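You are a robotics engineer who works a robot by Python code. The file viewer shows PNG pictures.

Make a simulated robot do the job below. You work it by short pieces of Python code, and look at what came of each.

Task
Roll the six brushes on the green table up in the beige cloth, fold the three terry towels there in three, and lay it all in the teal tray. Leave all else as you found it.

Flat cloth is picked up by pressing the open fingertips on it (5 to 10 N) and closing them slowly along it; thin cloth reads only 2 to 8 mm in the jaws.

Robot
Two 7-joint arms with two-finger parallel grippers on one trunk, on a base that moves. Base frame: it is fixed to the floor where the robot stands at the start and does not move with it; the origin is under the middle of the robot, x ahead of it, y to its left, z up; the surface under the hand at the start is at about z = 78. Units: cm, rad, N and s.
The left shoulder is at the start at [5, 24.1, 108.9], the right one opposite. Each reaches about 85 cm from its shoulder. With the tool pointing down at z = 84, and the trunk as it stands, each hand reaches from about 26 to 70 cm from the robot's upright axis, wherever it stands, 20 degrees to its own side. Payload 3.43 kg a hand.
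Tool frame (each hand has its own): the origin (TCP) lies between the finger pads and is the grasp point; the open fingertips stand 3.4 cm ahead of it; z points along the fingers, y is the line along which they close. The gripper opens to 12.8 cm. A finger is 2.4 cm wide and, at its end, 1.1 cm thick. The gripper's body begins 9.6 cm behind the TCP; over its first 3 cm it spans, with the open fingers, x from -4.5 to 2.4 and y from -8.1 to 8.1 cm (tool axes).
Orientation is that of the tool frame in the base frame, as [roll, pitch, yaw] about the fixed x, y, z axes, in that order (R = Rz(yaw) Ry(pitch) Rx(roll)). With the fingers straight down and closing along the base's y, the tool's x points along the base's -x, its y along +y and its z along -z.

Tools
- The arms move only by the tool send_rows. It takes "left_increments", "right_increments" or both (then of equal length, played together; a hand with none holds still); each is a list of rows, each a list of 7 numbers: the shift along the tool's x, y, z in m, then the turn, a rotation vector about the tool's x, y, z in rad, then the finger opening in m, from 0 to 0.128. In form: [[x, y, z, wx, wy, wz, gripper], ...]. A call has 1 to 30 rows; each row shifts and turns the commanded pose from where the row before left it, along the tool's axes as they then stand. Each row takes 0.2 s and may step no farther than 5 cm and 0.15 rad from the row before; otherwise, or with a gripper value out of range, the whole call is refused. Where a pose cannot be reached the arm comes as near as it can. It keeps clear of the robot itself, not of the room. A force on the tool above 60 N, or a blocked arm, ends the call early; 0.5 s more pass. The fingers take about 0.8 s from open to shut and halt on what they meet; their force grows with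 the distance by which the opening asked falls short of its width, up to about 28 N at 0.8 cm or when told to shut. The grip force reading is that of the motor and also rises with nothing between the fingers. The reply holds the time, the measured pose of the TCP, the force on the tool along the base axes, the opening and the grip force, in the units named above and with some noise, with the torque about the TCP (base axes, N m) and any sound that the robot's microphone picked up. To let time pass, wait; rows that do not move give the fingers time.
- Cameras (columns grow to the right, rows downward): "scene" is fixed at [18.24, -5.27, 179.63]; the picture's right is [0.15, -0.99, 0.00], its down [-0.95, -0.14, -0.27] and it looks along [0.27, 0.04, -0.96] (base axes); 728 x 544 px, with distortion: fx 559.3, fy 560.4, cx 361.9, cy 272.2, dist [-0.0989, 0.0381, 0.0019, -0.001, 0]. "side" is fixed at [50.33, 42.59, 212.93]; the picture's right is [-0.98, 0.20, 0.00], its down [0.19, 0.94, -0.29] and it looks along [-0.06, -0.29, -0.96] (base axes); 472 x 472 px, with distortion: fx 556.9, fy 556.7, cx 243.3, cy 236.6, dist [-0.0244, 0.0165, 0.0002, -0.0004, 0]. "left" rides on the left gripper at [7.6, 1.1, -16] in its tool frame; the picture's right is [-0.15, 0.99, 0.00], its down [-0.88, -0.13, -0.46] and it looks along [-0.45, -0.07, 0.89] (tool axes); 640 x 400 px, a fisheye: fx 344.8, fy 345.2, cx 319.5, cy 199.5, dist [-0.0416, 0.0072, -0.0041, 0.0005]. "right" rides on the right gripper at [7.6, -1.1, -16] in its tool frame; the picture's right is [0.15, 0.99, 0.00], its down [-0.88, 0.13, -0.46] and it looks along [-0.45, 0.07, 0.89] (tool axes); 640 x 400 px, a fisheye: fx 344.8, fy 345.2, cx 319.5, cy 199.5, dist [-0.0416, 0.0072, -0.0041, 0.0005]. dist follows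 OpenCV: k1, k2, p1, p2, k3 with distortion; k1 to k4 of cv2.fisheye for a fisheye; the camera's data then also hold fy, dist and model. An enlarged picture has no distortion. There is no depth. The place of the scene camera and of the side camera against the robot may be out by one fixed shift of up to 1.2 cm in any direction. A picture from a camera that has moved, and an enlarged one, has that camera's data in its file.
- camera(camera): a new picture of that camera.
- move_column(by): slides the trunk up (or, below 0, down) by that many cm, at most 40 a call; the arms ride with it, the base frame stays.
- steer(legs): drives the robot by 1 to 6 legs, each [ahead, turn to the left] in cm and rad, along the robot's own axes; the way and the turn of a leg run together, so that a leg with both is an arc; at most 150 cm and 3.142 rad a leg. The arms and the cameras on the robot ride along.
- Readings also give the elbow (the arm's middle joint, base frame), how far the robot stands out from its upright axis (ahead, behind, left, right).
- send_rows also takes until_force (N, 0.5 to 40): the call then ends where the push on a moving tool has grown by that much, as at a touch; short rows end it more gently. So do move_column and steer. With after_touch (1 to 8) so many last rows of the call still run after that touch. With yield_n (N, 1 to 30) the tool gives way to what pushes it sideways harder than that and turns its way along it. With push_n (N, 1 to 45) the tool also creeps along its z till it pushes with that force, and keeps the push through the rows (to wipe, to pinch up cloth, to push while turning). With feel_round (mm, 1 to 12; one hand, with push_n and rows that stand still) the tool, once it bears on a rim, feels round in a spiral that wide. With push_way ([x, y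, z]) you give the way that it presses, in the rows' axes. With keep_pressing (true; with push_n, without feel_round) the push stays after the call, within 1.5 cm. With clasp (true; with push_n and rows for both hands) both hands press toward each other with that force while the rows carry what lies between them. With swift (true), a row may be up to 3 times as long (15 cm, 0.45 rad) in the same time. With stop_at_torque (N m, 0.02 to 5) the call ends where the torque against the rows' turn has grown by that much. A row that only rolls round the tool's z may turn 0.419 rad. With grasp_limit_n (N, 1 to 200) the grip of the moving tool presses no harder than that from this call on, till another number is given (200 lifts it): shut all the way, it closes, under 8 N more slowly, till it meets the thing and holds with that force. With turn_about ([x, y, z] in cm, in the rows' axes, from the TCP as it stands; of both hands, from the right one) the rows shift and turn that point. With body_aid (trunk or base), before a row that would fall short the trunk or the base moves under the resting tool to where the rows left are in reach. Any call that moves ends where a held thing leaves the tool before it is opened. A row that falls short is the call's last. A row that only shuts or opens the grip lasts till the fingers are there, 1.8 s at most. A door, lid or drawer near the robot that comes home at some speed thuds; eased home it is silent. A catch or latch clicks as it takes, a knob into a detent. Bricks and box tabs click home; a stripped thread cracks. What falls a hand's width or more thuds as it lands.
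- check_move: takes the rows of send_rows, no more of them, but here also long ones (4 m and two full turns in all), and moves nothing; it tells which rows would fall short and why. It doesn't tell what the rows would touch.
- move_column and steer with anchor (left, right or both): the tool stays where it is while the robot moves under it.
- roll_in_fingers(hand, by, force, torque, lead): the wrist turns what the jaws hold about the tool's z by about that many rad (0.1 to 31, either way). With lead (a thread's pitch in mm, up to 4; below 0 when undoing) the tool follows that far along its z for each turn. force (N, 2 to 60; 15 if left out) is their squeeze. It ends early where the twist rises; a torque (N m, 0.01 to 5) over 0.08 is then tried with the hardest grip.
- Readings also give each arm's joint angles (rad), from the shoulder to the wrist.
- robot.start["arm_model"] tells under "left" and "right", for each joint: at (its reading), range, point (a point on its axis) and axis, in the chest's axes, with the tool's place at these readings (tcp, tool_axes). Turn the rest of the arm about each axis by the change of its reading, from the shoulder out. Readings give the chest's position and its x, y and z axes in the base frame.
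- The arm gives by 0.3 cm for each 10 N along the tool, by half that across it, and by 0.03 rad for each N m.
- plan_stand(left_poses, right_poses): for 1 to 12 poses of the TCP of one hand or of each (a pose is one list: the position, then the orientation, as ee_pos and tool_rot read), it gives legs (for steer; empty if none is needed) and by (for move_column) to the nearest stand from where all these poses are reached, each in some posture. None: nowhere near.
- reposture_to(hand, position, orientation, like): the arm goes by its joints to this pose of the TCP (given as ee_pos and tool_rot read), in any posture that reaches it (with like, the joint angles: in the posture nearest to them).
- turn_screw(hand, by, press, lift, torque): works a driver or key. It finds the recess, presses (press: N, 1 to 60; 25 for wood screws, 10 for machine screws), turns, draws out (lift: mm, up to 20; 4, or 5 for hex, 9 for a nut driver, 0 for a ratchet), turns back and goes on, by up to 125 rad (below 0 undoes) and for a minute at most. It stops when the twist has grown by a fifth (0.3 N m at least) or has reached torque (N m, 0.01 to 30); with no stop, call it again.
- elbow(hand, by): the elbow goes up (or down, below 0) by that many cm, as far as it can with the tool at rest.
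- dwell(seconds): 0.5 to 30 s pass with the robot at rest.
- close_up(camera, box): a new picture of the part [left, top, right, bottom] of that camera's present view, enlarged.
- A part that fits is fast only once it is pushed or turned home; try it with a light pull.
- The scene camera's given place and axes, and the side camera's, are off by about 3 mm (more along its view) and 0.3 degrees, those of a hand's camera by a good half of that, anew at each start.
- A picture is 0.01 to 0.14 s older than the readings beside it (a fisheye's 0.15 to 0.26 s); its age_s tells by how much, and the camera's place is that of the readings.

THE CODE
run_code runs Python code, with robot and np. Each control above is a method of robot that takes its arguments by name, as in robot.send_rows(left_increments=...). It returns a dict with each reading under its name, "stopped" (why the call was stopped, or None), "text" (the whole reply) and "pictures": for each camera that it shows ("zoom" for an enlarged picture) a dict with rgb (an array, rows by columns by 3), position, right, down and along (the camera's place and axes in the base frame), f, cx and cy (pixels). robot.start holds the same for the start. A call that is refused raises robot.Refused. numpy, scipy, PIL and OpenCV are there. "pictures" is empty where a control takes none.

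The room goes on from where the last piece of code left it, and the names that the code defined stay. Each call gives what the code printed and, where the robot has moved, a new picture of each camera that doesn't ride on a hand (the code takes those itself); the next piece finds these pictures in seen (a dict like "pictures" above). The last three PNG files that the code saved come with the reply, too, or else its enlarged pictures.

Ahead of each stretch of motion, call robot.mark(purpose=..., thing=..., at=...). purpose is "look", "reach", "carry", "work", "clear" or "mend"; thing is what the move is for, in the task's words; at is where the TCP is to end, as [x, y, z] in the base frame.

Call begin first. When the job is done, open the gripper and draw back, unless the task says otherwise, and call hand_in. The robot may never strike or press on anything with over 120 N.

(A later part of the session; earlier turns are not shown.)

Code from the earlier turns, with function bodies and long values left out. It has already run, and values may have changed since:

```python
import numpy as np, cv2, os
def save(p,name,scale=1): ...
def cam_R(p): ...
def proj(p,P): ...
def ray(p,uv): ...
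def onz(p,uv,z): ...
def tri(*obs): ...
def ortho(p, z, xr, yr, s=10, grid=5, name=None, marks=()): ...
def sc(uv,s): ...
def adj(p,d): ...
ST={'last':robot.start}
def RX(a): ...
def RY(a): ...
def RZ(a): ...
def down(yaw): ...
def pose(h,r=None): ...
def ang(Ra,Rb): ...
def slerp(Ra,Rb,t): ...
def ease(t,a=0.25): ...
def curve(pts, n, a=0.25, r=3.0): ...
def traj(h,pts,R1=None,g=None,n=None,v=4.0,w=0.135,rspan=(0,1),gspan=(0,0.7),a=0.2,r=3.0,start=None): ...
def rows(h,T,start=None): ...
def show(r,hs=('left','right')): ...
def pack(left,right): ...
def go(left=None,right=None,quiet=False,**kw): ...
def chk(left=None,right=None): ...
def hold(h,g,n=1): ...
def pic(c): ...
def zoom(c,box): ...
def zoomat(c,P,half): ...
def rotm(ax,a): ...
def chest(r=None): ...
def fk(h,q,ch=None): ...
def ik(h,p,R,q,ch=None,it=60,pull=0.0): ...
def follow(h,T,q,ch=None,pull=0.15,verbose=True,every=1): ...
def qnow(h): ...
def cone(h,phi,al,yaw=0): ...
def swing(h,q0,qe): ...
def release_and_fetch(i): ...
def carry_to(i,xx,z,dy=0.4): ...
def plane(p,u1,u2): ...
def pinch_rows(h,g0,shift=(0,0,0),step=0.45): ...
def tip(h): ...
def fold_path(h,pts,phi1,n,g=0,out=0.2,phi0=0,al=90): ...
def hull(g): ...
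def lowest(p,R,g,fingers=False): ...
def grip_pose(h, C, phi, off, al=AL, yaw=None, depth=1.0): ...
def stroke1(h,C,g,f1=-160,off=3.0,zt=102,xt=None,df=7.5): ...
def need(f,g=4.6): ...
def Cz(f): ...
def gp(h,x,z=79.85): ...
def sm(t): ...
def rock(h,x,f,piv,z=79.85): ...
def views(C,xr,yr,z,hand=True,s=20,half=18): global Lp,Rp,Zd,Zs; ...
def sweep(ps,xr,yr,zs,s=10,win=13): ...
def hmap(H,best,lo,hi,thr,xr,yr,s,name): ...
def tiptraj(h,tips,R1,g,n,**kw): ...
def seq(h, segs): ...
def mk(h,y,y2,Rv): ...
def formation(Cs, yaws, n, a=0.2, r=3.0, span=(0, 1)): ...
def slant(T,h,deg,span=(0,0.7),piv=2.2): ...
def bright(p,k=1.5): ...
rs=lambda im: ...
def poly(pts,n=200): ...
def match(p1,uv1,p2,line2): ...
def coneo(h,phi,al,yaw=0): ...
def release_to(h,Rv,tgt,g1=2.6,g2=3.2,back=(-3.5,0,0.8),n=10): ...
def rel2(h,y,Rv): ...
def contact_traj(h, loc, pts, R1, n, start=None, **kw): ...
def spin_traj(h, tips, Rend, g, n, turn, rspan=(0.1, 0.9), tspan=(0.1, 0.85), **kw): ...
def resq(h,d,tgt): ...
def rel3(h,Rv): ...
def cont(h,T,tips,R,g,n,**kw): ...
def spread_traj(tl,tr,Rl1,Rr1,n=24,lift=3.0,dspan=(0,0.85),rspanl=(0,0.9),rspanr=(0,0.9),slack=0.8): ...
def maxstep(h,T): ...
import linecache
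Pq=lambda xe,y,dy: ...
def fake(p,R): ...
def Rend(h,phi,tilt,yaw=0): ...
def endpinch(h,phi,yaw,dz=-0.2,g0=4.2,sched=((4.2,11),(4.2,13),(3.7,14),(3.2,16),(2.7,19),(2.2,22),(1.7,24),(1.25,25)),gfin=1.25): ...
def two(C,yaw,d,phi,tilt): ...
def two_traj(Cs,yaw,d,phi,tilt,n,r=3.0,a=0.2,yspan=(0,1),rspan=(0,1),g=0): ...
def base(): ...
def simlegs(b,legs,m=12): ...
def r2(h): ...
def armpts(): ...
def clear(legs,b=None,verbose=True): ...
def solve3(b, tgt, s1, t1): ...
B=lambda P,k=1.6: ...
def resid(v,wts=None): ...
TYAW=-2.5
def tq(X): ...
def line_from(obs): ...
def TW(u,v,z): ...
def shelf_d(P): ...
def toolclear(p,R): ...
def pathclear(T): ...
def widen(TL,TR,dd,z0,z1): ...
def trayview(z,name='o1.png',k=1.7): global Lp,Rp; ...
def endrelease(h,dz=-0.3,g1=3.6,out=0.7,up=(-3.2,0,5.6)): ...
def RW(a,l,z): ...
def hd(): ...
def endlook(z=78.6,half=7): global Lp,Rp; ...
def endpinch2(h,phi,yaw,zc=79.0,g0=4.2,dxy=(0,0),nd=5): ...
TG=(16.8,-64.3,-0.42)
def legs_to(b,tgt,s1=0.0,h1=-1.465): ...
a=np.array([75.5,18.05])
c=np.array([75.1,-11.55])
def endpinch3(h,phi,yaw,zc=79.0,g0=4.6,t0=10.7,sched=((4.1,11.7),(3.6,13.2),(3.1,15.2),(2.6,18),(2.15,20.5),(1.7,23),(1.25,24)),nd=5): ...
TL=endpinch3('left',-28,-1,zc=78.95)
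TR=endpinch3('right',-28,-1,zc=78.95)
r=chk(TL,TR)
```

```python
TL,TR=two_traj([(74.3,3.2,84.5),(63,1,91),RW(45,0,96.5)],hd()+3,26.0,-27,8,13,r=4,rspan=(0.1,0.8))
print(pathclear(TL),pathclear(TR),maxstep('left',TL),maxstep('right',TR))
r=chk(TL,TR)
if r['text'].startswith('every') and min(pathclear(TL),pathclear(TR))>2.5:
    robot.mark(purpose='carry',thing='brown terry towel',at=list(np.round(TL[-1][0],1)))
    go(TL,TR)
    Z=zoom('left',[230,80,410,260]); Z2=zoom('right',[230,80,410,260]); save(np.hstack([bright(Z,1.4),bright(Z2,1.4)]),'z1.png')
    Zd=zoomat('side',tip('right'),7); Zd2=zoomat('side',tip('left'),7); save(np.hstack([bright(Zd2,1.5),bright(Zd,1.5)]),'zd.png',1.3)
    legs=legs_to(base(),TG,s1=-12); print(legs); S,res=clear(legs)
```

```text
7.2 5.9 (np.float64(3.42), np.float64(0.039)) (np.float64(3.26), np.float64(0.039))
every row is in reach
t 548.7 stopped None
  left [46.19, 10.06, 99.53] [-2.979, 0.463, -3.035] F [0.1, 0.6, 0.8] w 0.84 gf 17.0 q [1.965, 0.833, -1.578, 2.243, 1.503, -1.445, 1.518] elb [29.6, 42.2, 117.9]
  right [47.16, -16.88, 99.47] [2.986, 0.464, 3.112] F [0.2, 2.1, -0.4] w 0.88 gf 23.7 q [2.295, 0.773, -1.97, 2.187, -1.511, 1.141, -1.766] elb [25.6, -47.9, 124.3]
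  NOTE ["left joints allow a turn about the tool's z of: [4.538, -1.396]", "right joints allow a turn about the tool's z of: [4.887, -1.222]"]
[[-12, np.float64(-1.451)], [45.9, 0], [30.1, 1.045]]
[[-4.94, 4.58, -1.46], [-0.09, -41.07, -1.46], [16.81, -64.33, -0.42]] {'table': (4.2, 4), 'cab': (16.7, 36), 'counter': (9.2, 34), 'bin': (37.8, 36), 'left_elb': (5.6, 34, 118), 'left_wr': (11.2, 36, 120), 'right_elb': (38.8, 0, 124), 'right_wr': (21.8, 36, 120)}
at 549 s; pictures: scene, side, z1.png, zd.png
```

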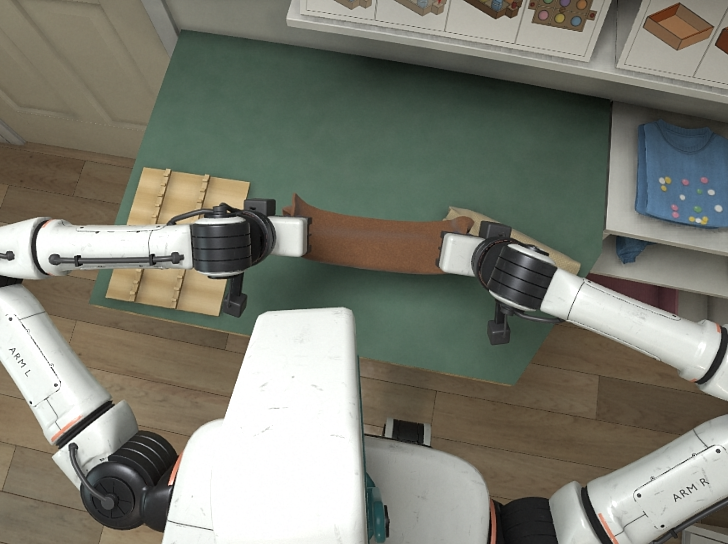

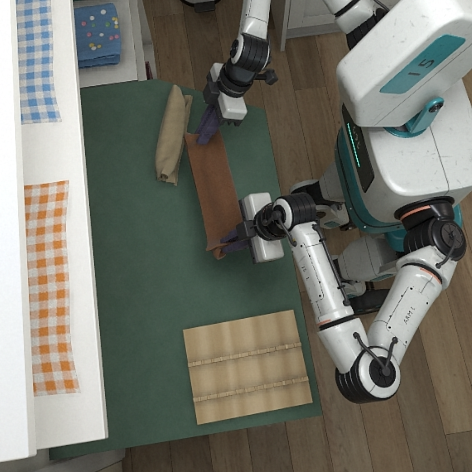

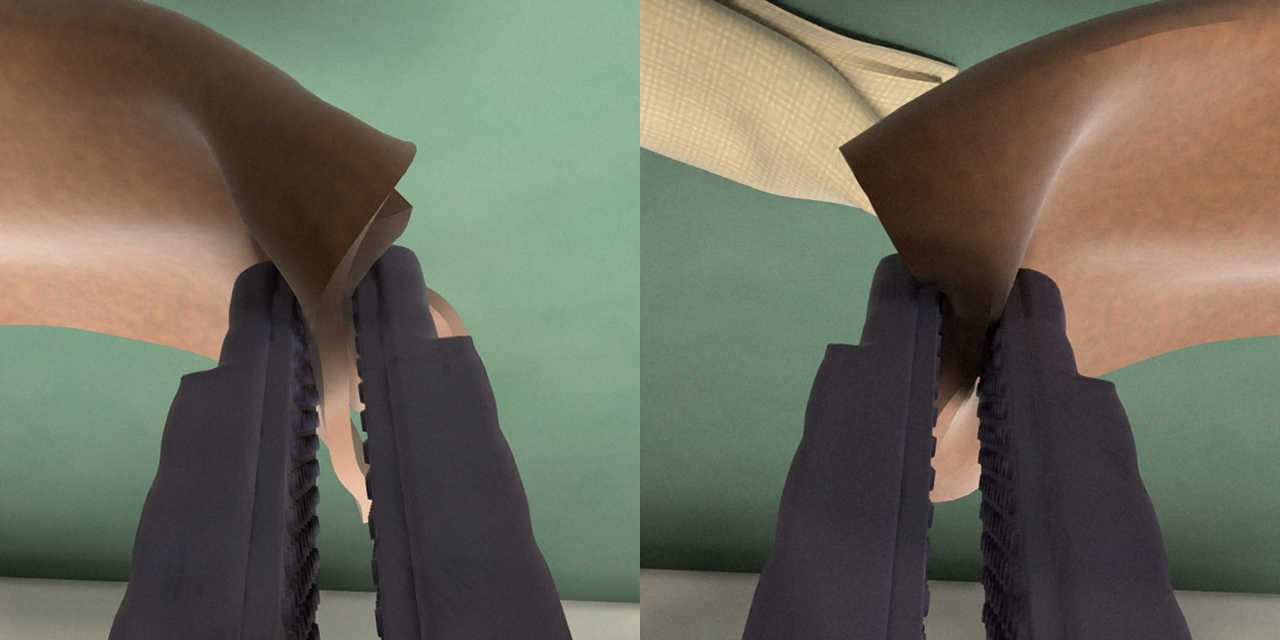

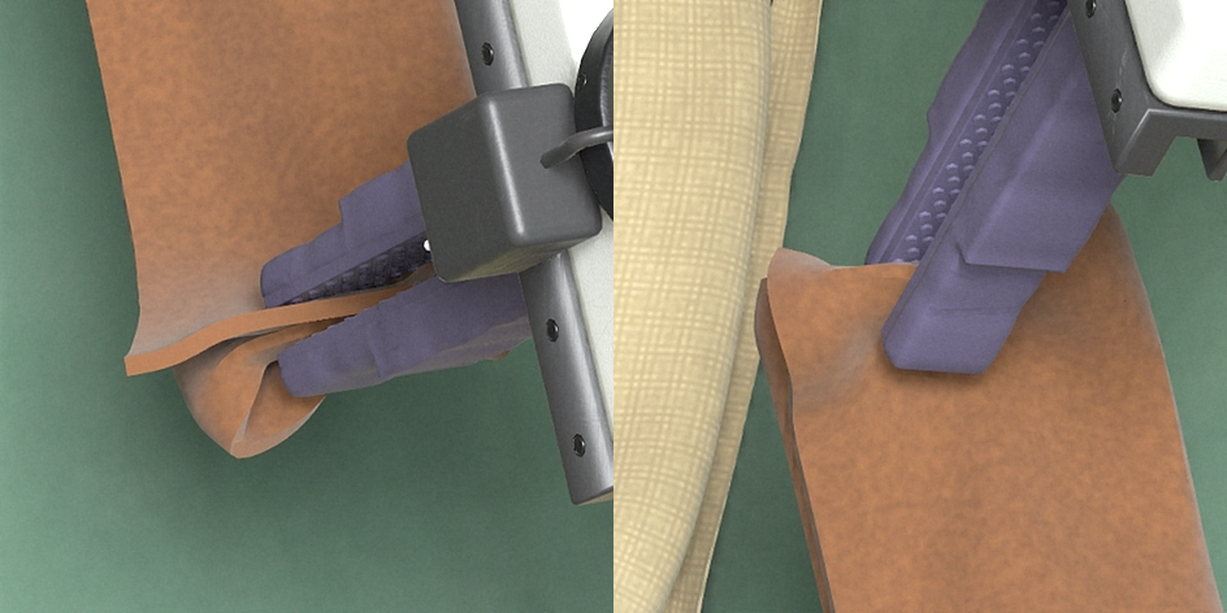

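```python
robot.mark(purpose='carry',thing='brown terry towel',at=[61,-69,99.5])
r=robot.steer(legs=[[float(a),float(b)] for a,b in legs]); ST['last']=r; show(r); print(r['robot x, y, heading'],r['chest position'])
trayview(83.45,k=1.4)
TL,TR=two_traj([(62,-91,95),TW(-6,0,91.3),TW(2.8,0,88.3),TW(5.4,0,85.6),TW(5.4,0,82.0)],TYAW,26.1,-44,0,20,r=3,yspan=(0,0.55),rspan=(0.05,0.65))
TL,TR=widen(TL,TR,0.7,86,82)
print(pathclear(TL),pathclear(TR),maxstep('left',TL),maxstep('right',TR))
for (p,R,g),(q,Q,_) in list(zip(TL,TR))[::2]: print(tq(p+3.4*R[:,2]),tq(q+3.4*Q[:,2]),round(toolclear(p,R),1),round(toolclear(q,Q),1))
follow('left',TL,qnow('left'),every=5,pull=0)
r=chk(TL,TR)
```

```text
t 558.1 stopped None
  left [61.62, -69.82, 99.51] [-2.983, 0.463, 2.84] F [-0.3, 0.7, 0.7] w 0.73 gf 15.5 q [1.965, 0.827, -1.576, 2.243, 1.501, -1.452, 1.527] elb [59.3, -33.9, 117.9]
  right [51.77, -94.96, 99.44] [2.985, 0.464, 2.7] F [2.1, 5.2, -0.8] w 0.77 gf 20.8 q [2.292, 0.777, -1.969, 2.189, -1.513, 1.141, -1.768] elb [19.6, -114.8, 124.2]
[16.72, -64.93, -0.426] [17.01, -64.74, 109.33]
2.5 2.5 (np.float64(2.12), np.float64(0.053)) (np.float64(2.52), np.float64(0.049))
[-13.37  23.    96.46] [-21.72  -1.78  96.39] 5.6 15.1
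[-12.84  21.3   96.12] [-20.26  -3.77  96.05] 5.6 14.0
[-11.87  18.07  95.46] [-17.51  -7.45  95.4 ] 6.2 12.4
[-10.04  15.37  94.25] [-13.75 -10.49  94.2 ] 6.4 10.0
[-7.46 13.97 92.48] [ -9.22 -12.09  92.45] 6.4 7.6
[-4.54 13.12 90.84] [ -4.54 -12.99  90.81] 6.4 6.4
[-0.53 13.05 89.45] [ -0.53 -13.05  89.43] 4.9 4.9
[ 3.29 13.05 87.65] [  3.29 -13.05  87.64] 3.3 3.3
[ 5.36 13.19 84.39] [  5.36 -13.19  84.38] 2.9 2.9
[ 5.4  13.38 82.27] [  5.4  -13.38  82.26] 4.3 4.3
0 [ 61.7 -70.   99.5] [ 1.96  0.82 -1.58  2.24  1.5  -1.45  1.53] err 0.00 0.000 margin 0.28 elb [ 59. -34. 118.] wr [ 53. -63. 120.]
5 [ 63.2 -76.9  97.8] [ 1.94  0.5  -1.67  2.07  1.32 -1.51  1.8 ] err 0.00 0.000 margin 0.45 elb [ 61. -44. 119.] wr [ 51. -72. 118.]
10 [ 69.1 -81.1  93.4] [ 1.86  0.26 -1.83  1.78  1.11 -1.56  1.94] err 0.00 0.000 margin 0.45 elb [ 61. -52. 118.] wr [ 53. -80. 111.]
15 [ 78.3 -81.6  88.6] [ 1.75  0.25 -1.93  1.51  0.98 -1.36  1.79] err 0.00 0.000 margin 0.63 elb [ 61. -52. 114.] wr [ 62. -81. 106.]
19 [ 78.9 -81.3  84.4] [ 1.68  0.24 -1.98  1.47  0.92 -1.31  1.82] err 0.00 0.000 margin 0.59 elb [ 62. -52. 112.] wr [ 63. -81. 101.]
every row is in reach
at 558 s; pictures: scene, side, o1.png, h.png
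```

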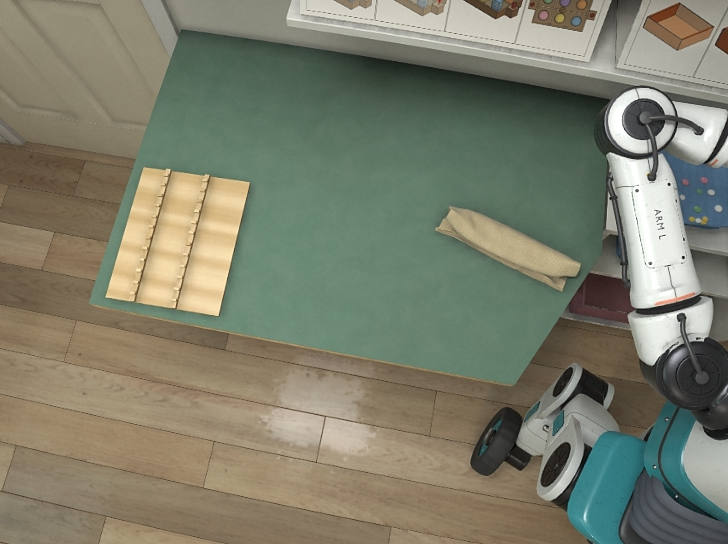

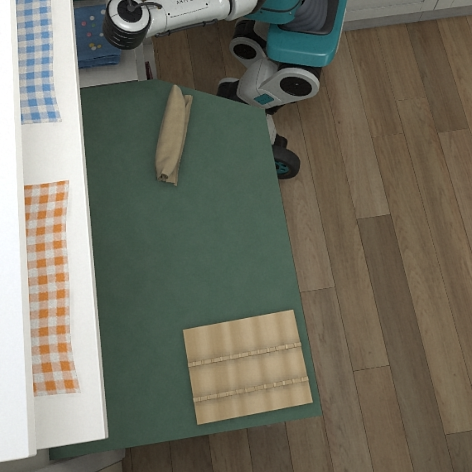

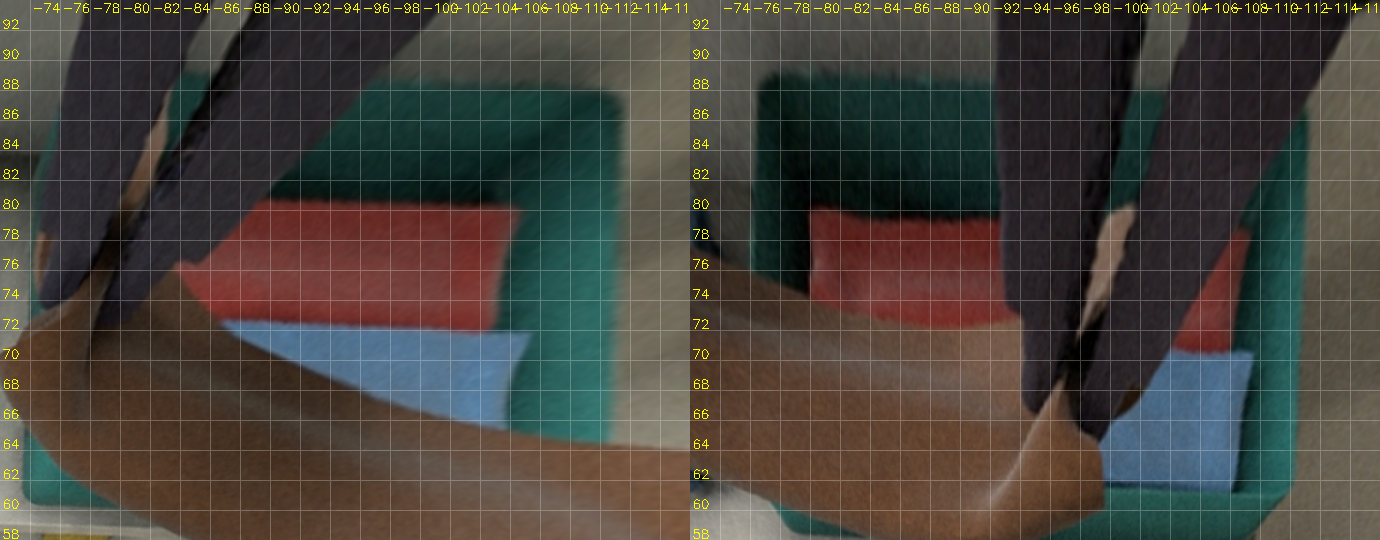

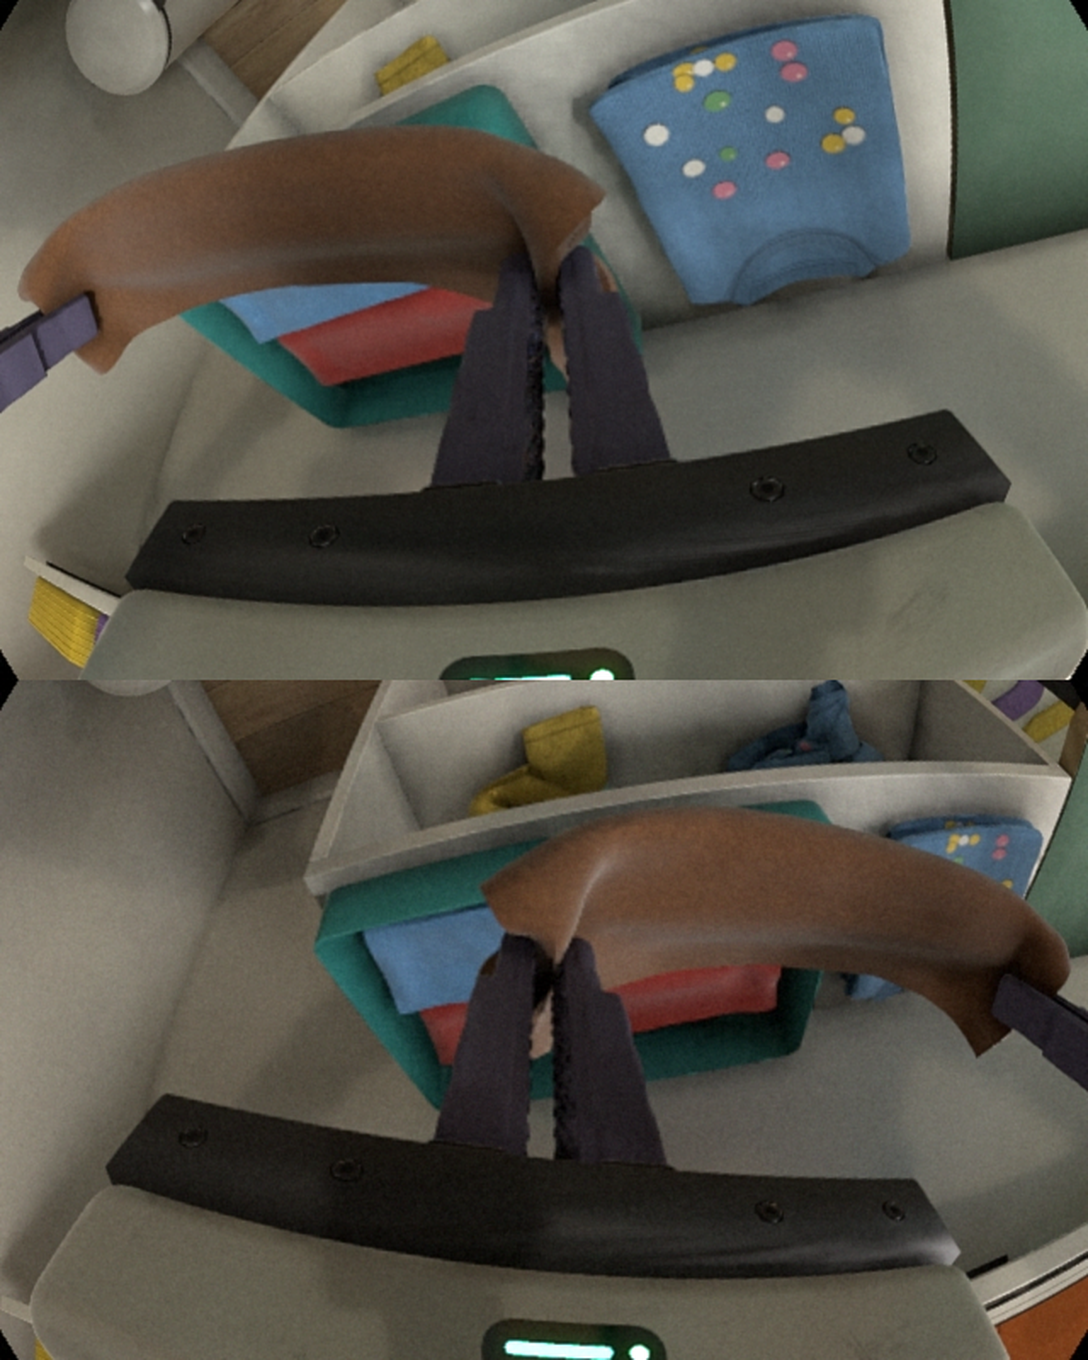

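```python
TL,TR=two_traj([(62,-91,95),TW(-6,0,91.3),TW(2.8,0,88.3),TW(5.4,0,85.6),TW(5.4,0,82.0)],TYAW,26.1,-45,0,20,r=3,yspan=(0,0.55),rspan=(0.05,0.65))
TL,TR=widen(TL,TR,0.7,86,82)
r=chk(TL,TR); print(pathclear(TL),pathclear(TR))
if r['text'].startswith('every'):
    robot.mark(purpose='carry',thing='brown terry towel',at=list(np.round(TL[-1][0],1)))
    go(TL,TR); trayview(81,k=1.5)
```

```text
every row is in reach
2.9 2.9
t 562.4 stopped None
  left [78.83, -81.34, 84.48] [-3.136, 0.789, 3.1] F [1.3, -1.9, 0.9] w 0.73 gf 14.7 q [1.677, 0.239, -1.983, 1.484, 0.892, -1.312, 1.85] elb [61.6, -52.4, 111.8]
  right [77.82, -108.06, 84.45] [3.136, 0.785, 3.1] F [2.5, 5.8, 2.5] w 0.77 gf 21.2 q [1.644, 0.447, -2.011, 1.136, -1.693, 0.49, -2.641] elb [32.9, -111.4, 110.6]
  NOTE ["left joints allow a turn about the tool's z of: [5.061, -2.269]", "right joints allow a turn about the tool's z of: [6.283, -0.349]"]
at 562 s; pictures: scene, side, o1.png, h.png
```

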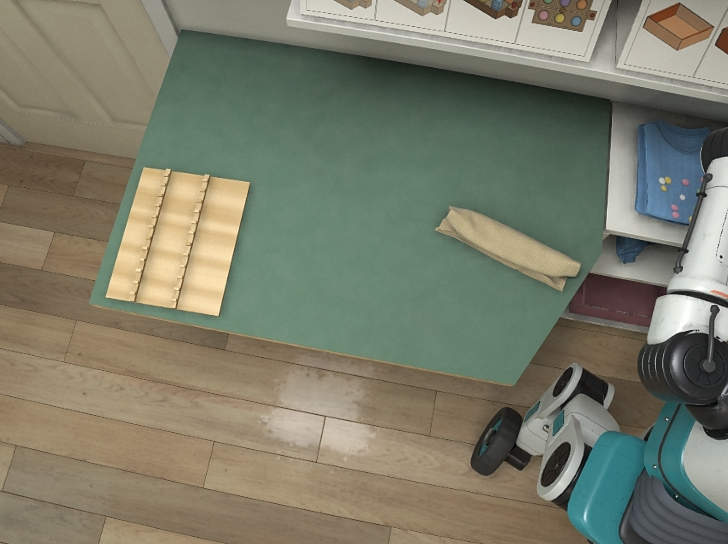

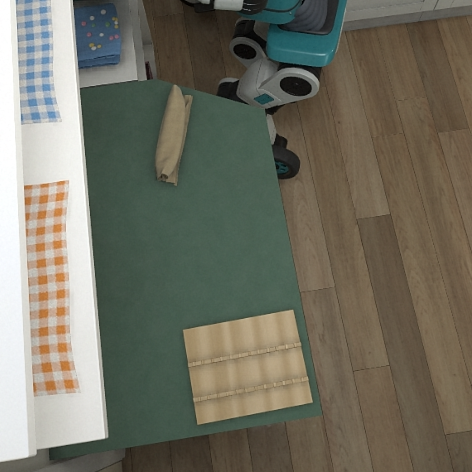

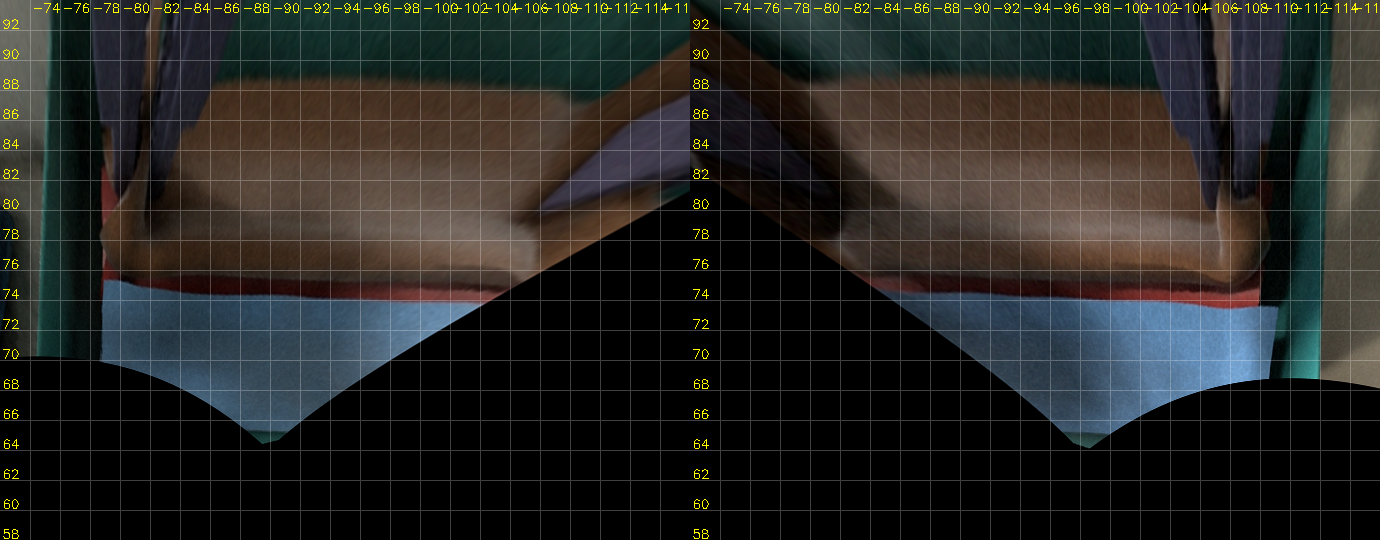

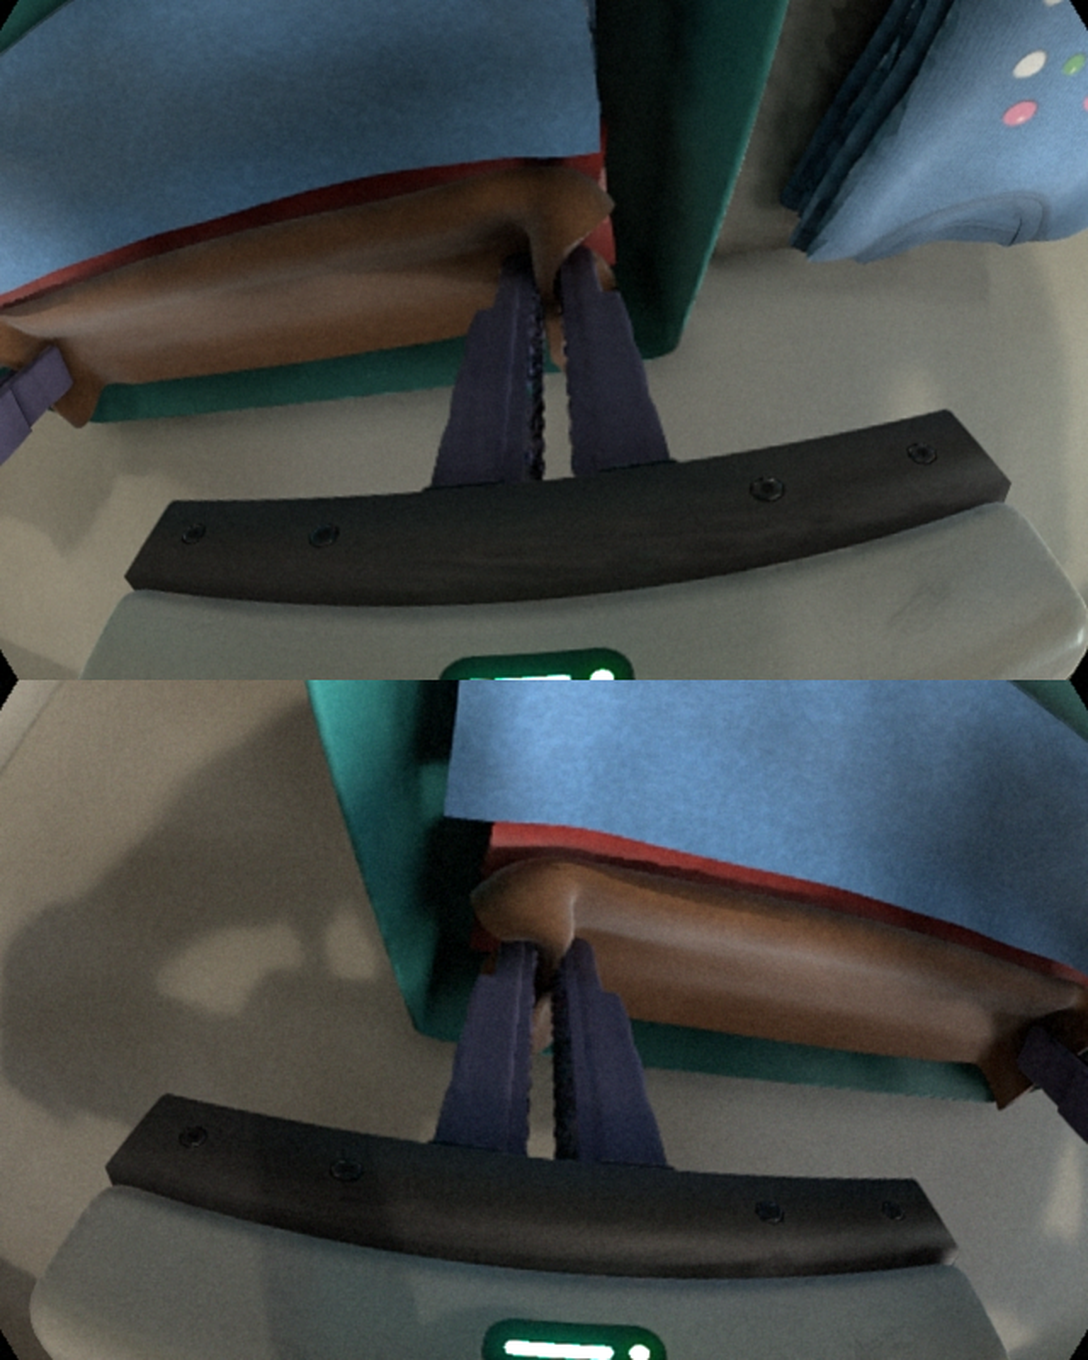

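```python
TL=endrelease('left',dz=-0.2,out=0.7,up=(-4.0,0,5.6)); TR=endrelease('right',dz=-0.2,out=0.7,up=(-4.0,0,5.6))
print(pathclear(TL),pathclear(TR)); r=chk(TL,TR)
if r['text'].startswith('every'):
    robot.mark(purpose='clear',thing='brown terry towel',at=list(np.round(TL[-1][0],1)))
    go(TL,TR); trayview(81.3,k=1.5)
    Z=zoom('left',[250,50,390,190]); Z2=zoom('right',[250,45,390,185]); Z3=zoom('right',[520,120,640,240]); Z4=zoom('left',[0,115,120,235])
    save(np.vstack([np.hstack([bright(Z,2.2),bright(Z2,2.2)]),np.hstack([bright(Z3,2.2),bright(Z4,2.2)])]),'z1.png')
```

```text
4.2 4.0
every row is in reach
t 564.6 stopped None
  left [74.95, -80.45, 89.87] [-3.138, 0.789, 3.103] F [1.4, -0.2, 0.7] w 3.53 gf 0.1 q [1.791, 0.278, -1.925, 1.669, 0.974, -1.45, 1.887] elb [61.4, -51.1, 115.2]
  right [73.69, -108.54, 89.78] [3.138, 0.787, 3.098] F [1.1, 4.6, -1.5] w 3.6 gf 0.1 q [1.812, 0.597, -2.054, 1.396, -1.742, 0.557, -2.529] elb [28.8, -114.1, 114.7]
  NOTE ["left joints allow a turn about the tool's z of: [5.061, -2.269]", "right joints allow a turn about the tool's z of: [5.76, -0.524]"]
at 565 s; pictures: scene, side, o1.png, h.png, z1.png
```

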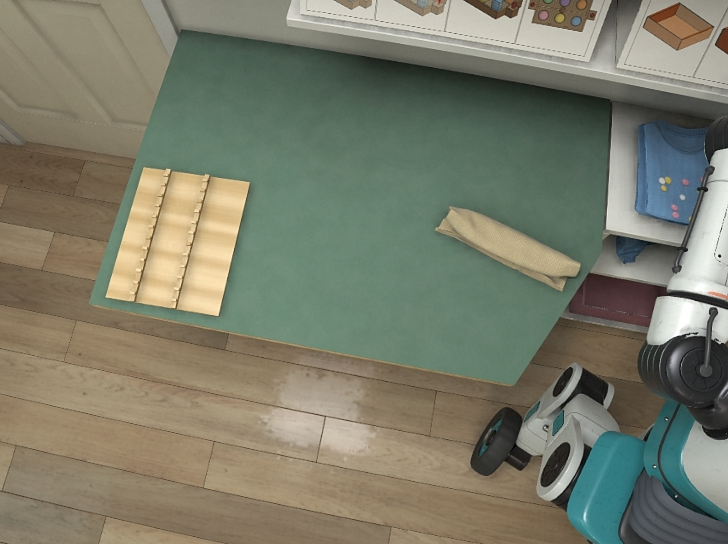

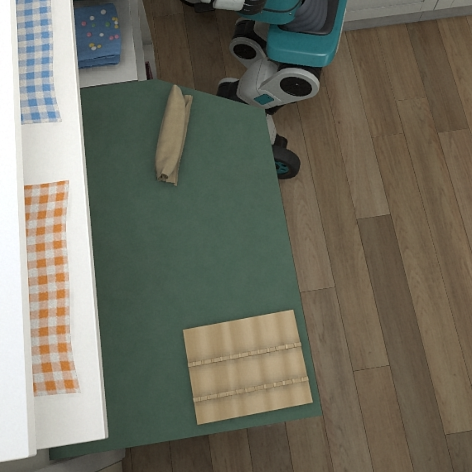

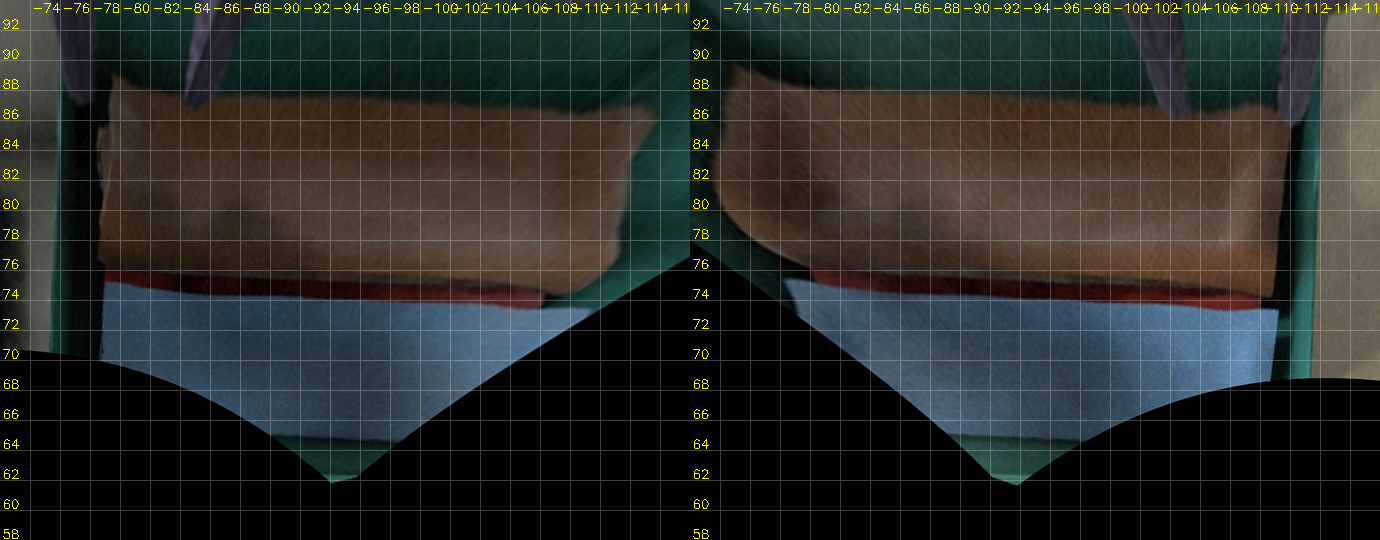

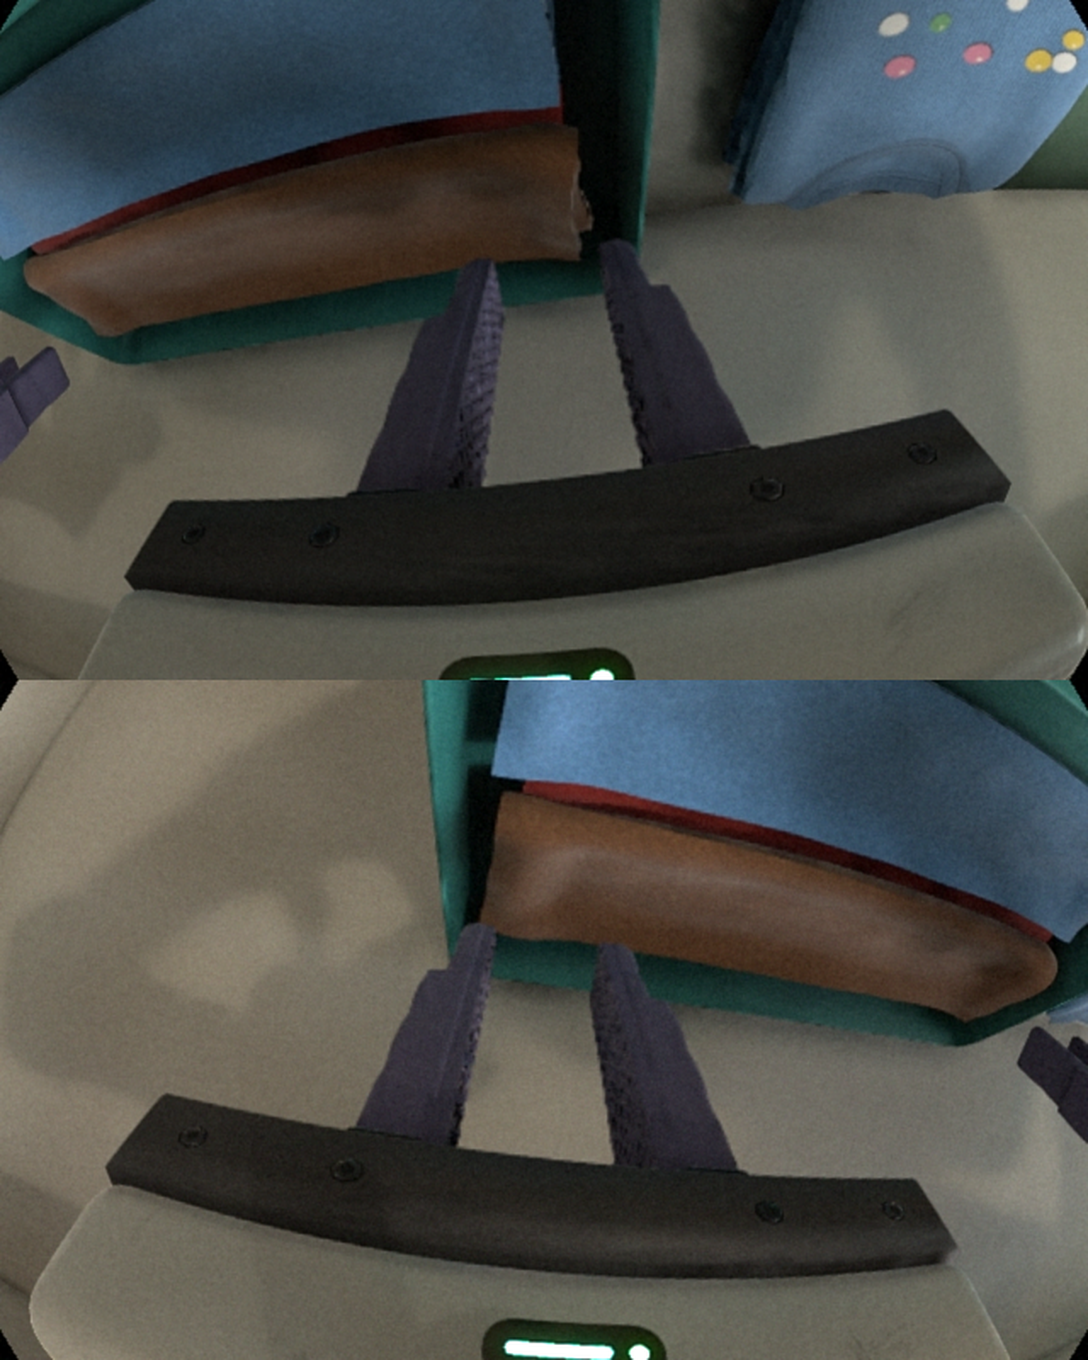

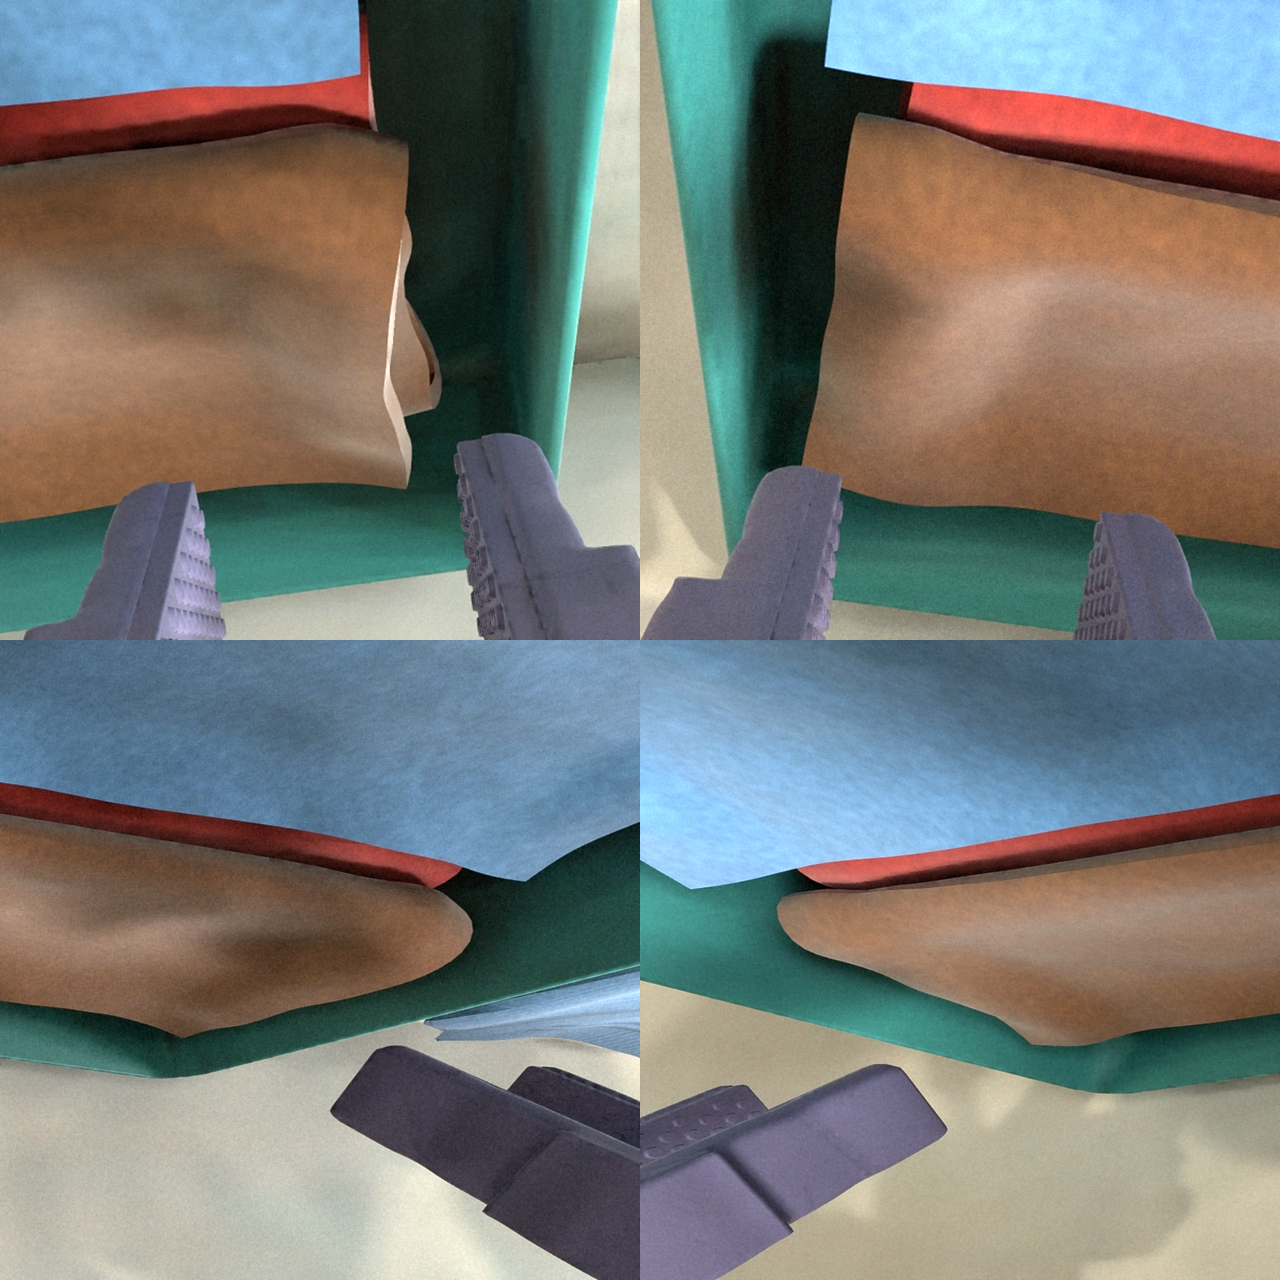

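```python
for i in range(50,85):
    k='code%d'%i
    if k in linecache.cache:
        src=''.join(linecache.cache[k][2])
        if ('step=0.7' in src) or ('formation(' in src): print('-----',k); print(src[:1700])
ZsR=zoomat('scene',(57,-28,79),18); ZdR=zoomat('side',(57,-28,79),18)
save(ZsR,'a.png',1.4); save(ZdR,'b.png',2)
```

```text
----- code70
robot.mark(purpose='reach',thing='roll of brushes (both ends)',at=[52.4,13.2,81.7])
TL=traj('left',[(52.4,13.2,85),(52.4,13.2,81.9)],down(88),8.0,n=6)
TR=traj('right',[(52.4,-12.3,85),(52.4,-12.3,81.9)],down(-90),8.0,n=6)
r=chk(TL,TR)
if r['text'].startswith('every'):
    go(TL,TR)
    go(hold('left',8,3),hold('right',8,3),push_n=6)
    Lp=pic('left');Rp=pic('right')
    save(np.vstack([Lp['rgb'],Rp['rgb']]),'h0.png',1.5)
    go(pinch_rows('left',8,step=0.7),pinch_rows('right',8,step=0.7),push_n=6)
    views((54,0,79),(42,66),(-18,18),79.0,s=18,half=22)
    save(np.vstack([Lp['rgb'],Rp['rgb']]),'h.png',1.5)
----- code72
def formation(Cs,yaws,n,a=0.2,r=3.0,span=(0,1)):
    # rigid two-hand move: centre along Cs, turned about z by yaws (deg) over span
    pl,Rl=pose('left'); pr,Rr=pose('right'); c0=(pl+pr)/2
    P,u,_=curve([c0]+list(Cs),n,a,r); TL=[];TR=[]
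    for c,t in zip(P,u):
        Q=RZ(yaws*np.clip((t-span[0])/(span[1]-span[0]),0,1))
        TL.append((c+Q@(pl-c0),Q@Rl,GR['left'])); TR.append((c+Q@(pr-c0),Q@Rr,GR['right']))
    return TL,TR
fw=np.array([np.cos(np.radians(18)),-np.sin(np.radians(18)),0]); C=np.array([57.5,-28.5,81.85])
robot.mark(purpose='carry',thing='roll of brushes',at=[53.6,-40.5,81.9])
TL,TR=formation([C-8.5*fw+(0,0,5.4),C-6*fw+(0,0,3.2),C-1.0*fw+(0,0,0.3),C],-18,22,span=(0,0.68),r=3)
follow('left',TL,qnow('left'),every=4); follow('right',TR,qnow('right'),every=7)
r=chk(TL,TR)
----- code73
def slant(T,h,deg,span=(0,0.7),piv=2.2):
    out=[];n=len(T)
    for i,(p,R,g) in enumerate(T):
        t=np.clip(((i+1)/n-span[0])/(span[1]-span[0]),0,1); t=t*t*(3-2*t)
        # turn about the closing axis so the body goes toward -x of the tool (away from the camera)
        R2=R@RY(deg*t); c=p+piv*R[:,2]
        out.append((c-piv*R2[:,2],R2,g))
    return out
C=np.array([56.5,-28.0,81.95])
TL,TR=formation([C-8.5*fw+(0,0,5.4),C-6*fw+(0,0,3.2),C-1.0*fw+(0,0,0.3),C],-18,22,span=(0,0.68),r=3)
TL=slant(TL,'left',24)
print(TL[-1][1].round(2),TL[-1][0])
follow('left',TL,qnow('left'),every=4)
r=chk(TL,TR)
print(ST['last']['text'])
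at 565 s; pictures: a.png, b.png
```

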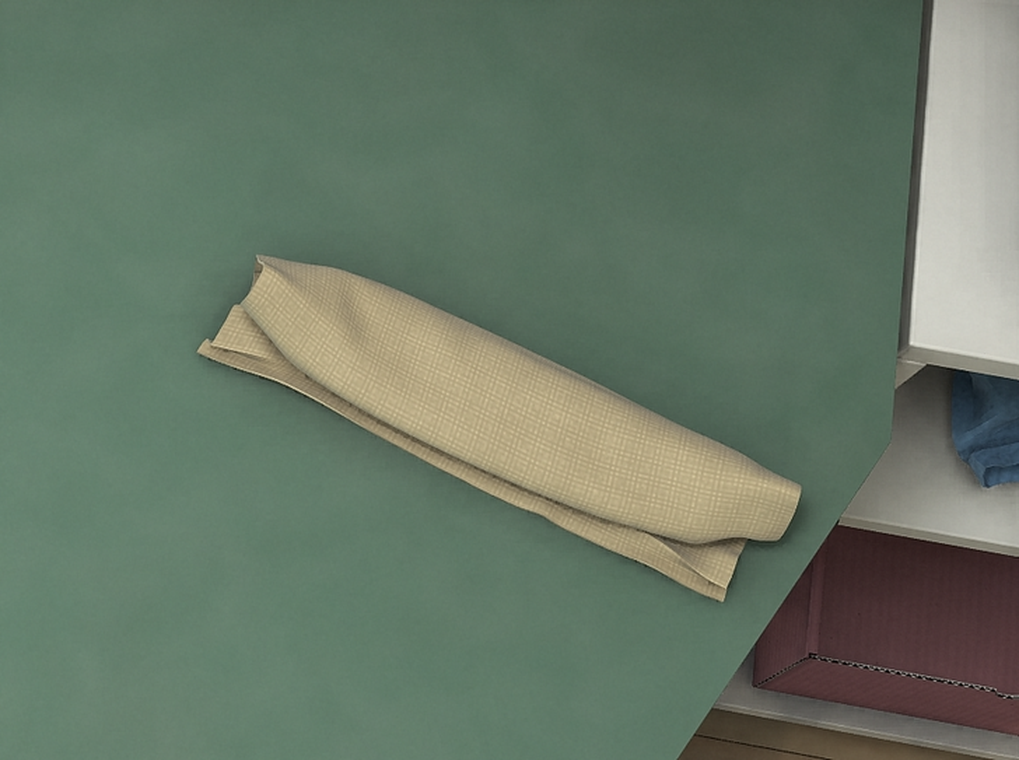

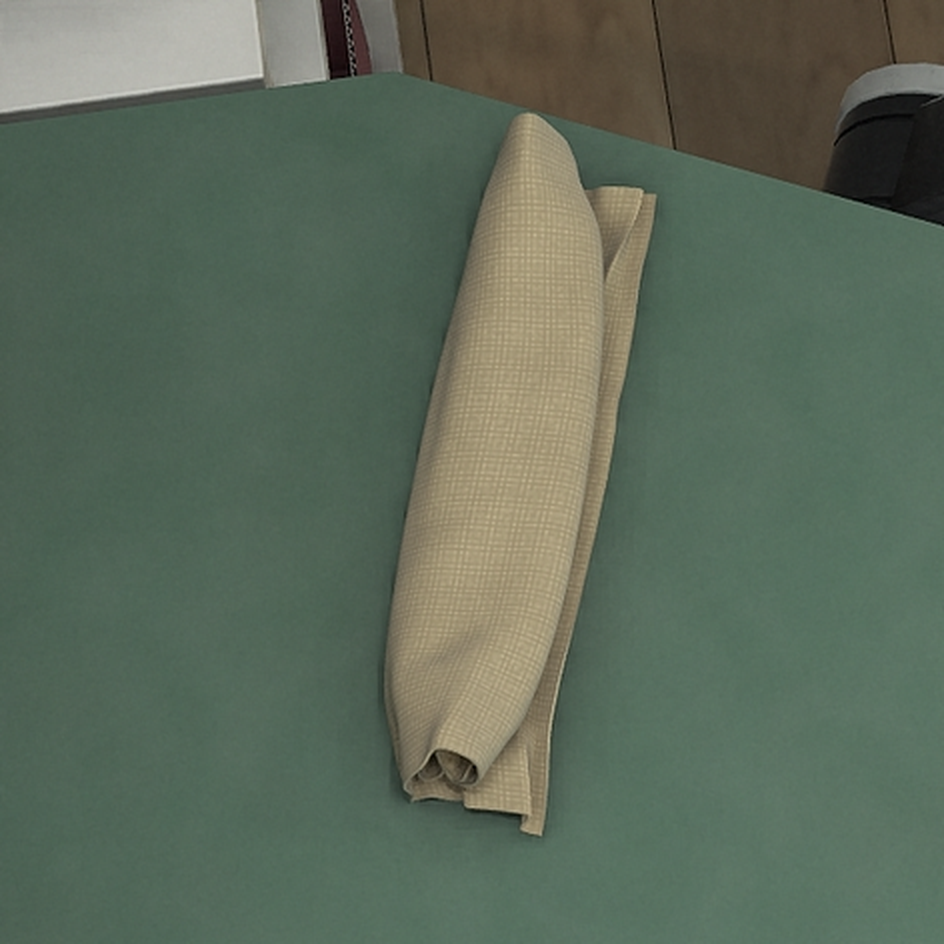

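```python
def t2(a,b): return tri((ZsR,(a[0]/1.4,a[1]/1.4)),(ZdR,(b[0]/2,b[1]/2)))
fw=np.array([np.cos(np.radians(18)),-np.sin(np.radians(18)),0]); al_=np.array([np.sin(np.radians(18)),np.cos(np.radians(18)),0]); C=np.array([56.5,-28,0])
def rq(X): return np.array([(X-C)@fw,(X-C)@al_,X[2]]).round(2)
for n,a,b in [('left top',(259,258),(437,750)),('left near',(240,303),(478,785)),('right top',(800,487),(524,113)),('lip L',(198,353),(543,835)),('lip R',(724,601),(656,194)),('pleat L',(212,346),(530,815)),('pleat R',(728,588),(642,188))]:
    X,e=t2(a,b); print(n,X,e,rq(X))
for uv in [(410,797),(385,690),(410,510),(445,340),(490,185)]: print('far side',rq(onz(ZdR,(uv[0]/2,uv[1]/2),79)))
for uv in [(340,268),(470,325),(600,385),(740,450)]: print('far side sc',rq(onz(ZsR,(uv[0]/1.4,uv[1]/1.4),80)))
for uv in [(290,362),(440,460),(600,520),(700,545),(780,540)]: print('near side sc',rq(onz(ZsR,(uv[0]/1.4,uv[1]/1.4),79.3)))
```

```text
left top [ 59.84 -15.53  83.08] [0.08 0.08] [-0.68 12.89 83.08]
left near [ 58.8  -15.23  80.07] [0.05 0.05] [-1.76 12.86 80.07]
right top [ 52.73 -40.53  82.6 ] [0.02 0.02] [  0.29 -13.08  82.6 ]
lip L [ 56.9  -13.76  77.89] [0.03 0.03] [-4.02 13.67 77.89]
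lip R [ 48.39 -38.99  78.  ] [0. 0.] [ -4.32 -12.96  78.  ]
pleat L [ 57.18 -14.37  78.42] [0.02 0.02] [-3.57 13.17 78.42]
pleat R [ 48.87 -38.96  78.6 ] [0.03 0.03] [ -3.87 -12.78  78.6 ]
far side [ 0.78 13.21 79.  ]
far side [ 2.38  9.15 79.  ]
far side [ 2.66  1.86 79.  ]
far side [ 2.5  -5.28 79.  ]
far side [  1.85 -12.01  79.  ]
far side sc [ 2.01  9.36 80.  ]
far side sc [ 2.08  2.8  80.  ]
far side sc [ 2.02 -3.71 80.  ]
far side sc [  1.93 -10.62  80.  ]
near side sc [-3.03  9.57 79.3 ]
near side sc [-4.35  1.45 79.3 ]
near side sc [-3.76 -6.22 79.3 ]
near side sc [ -2.84 -10.74  79.3 ]
near side sc [ -0.99 -13.93  79.3 ]
at 565 s; pictures: none, as the robot has not moved
```

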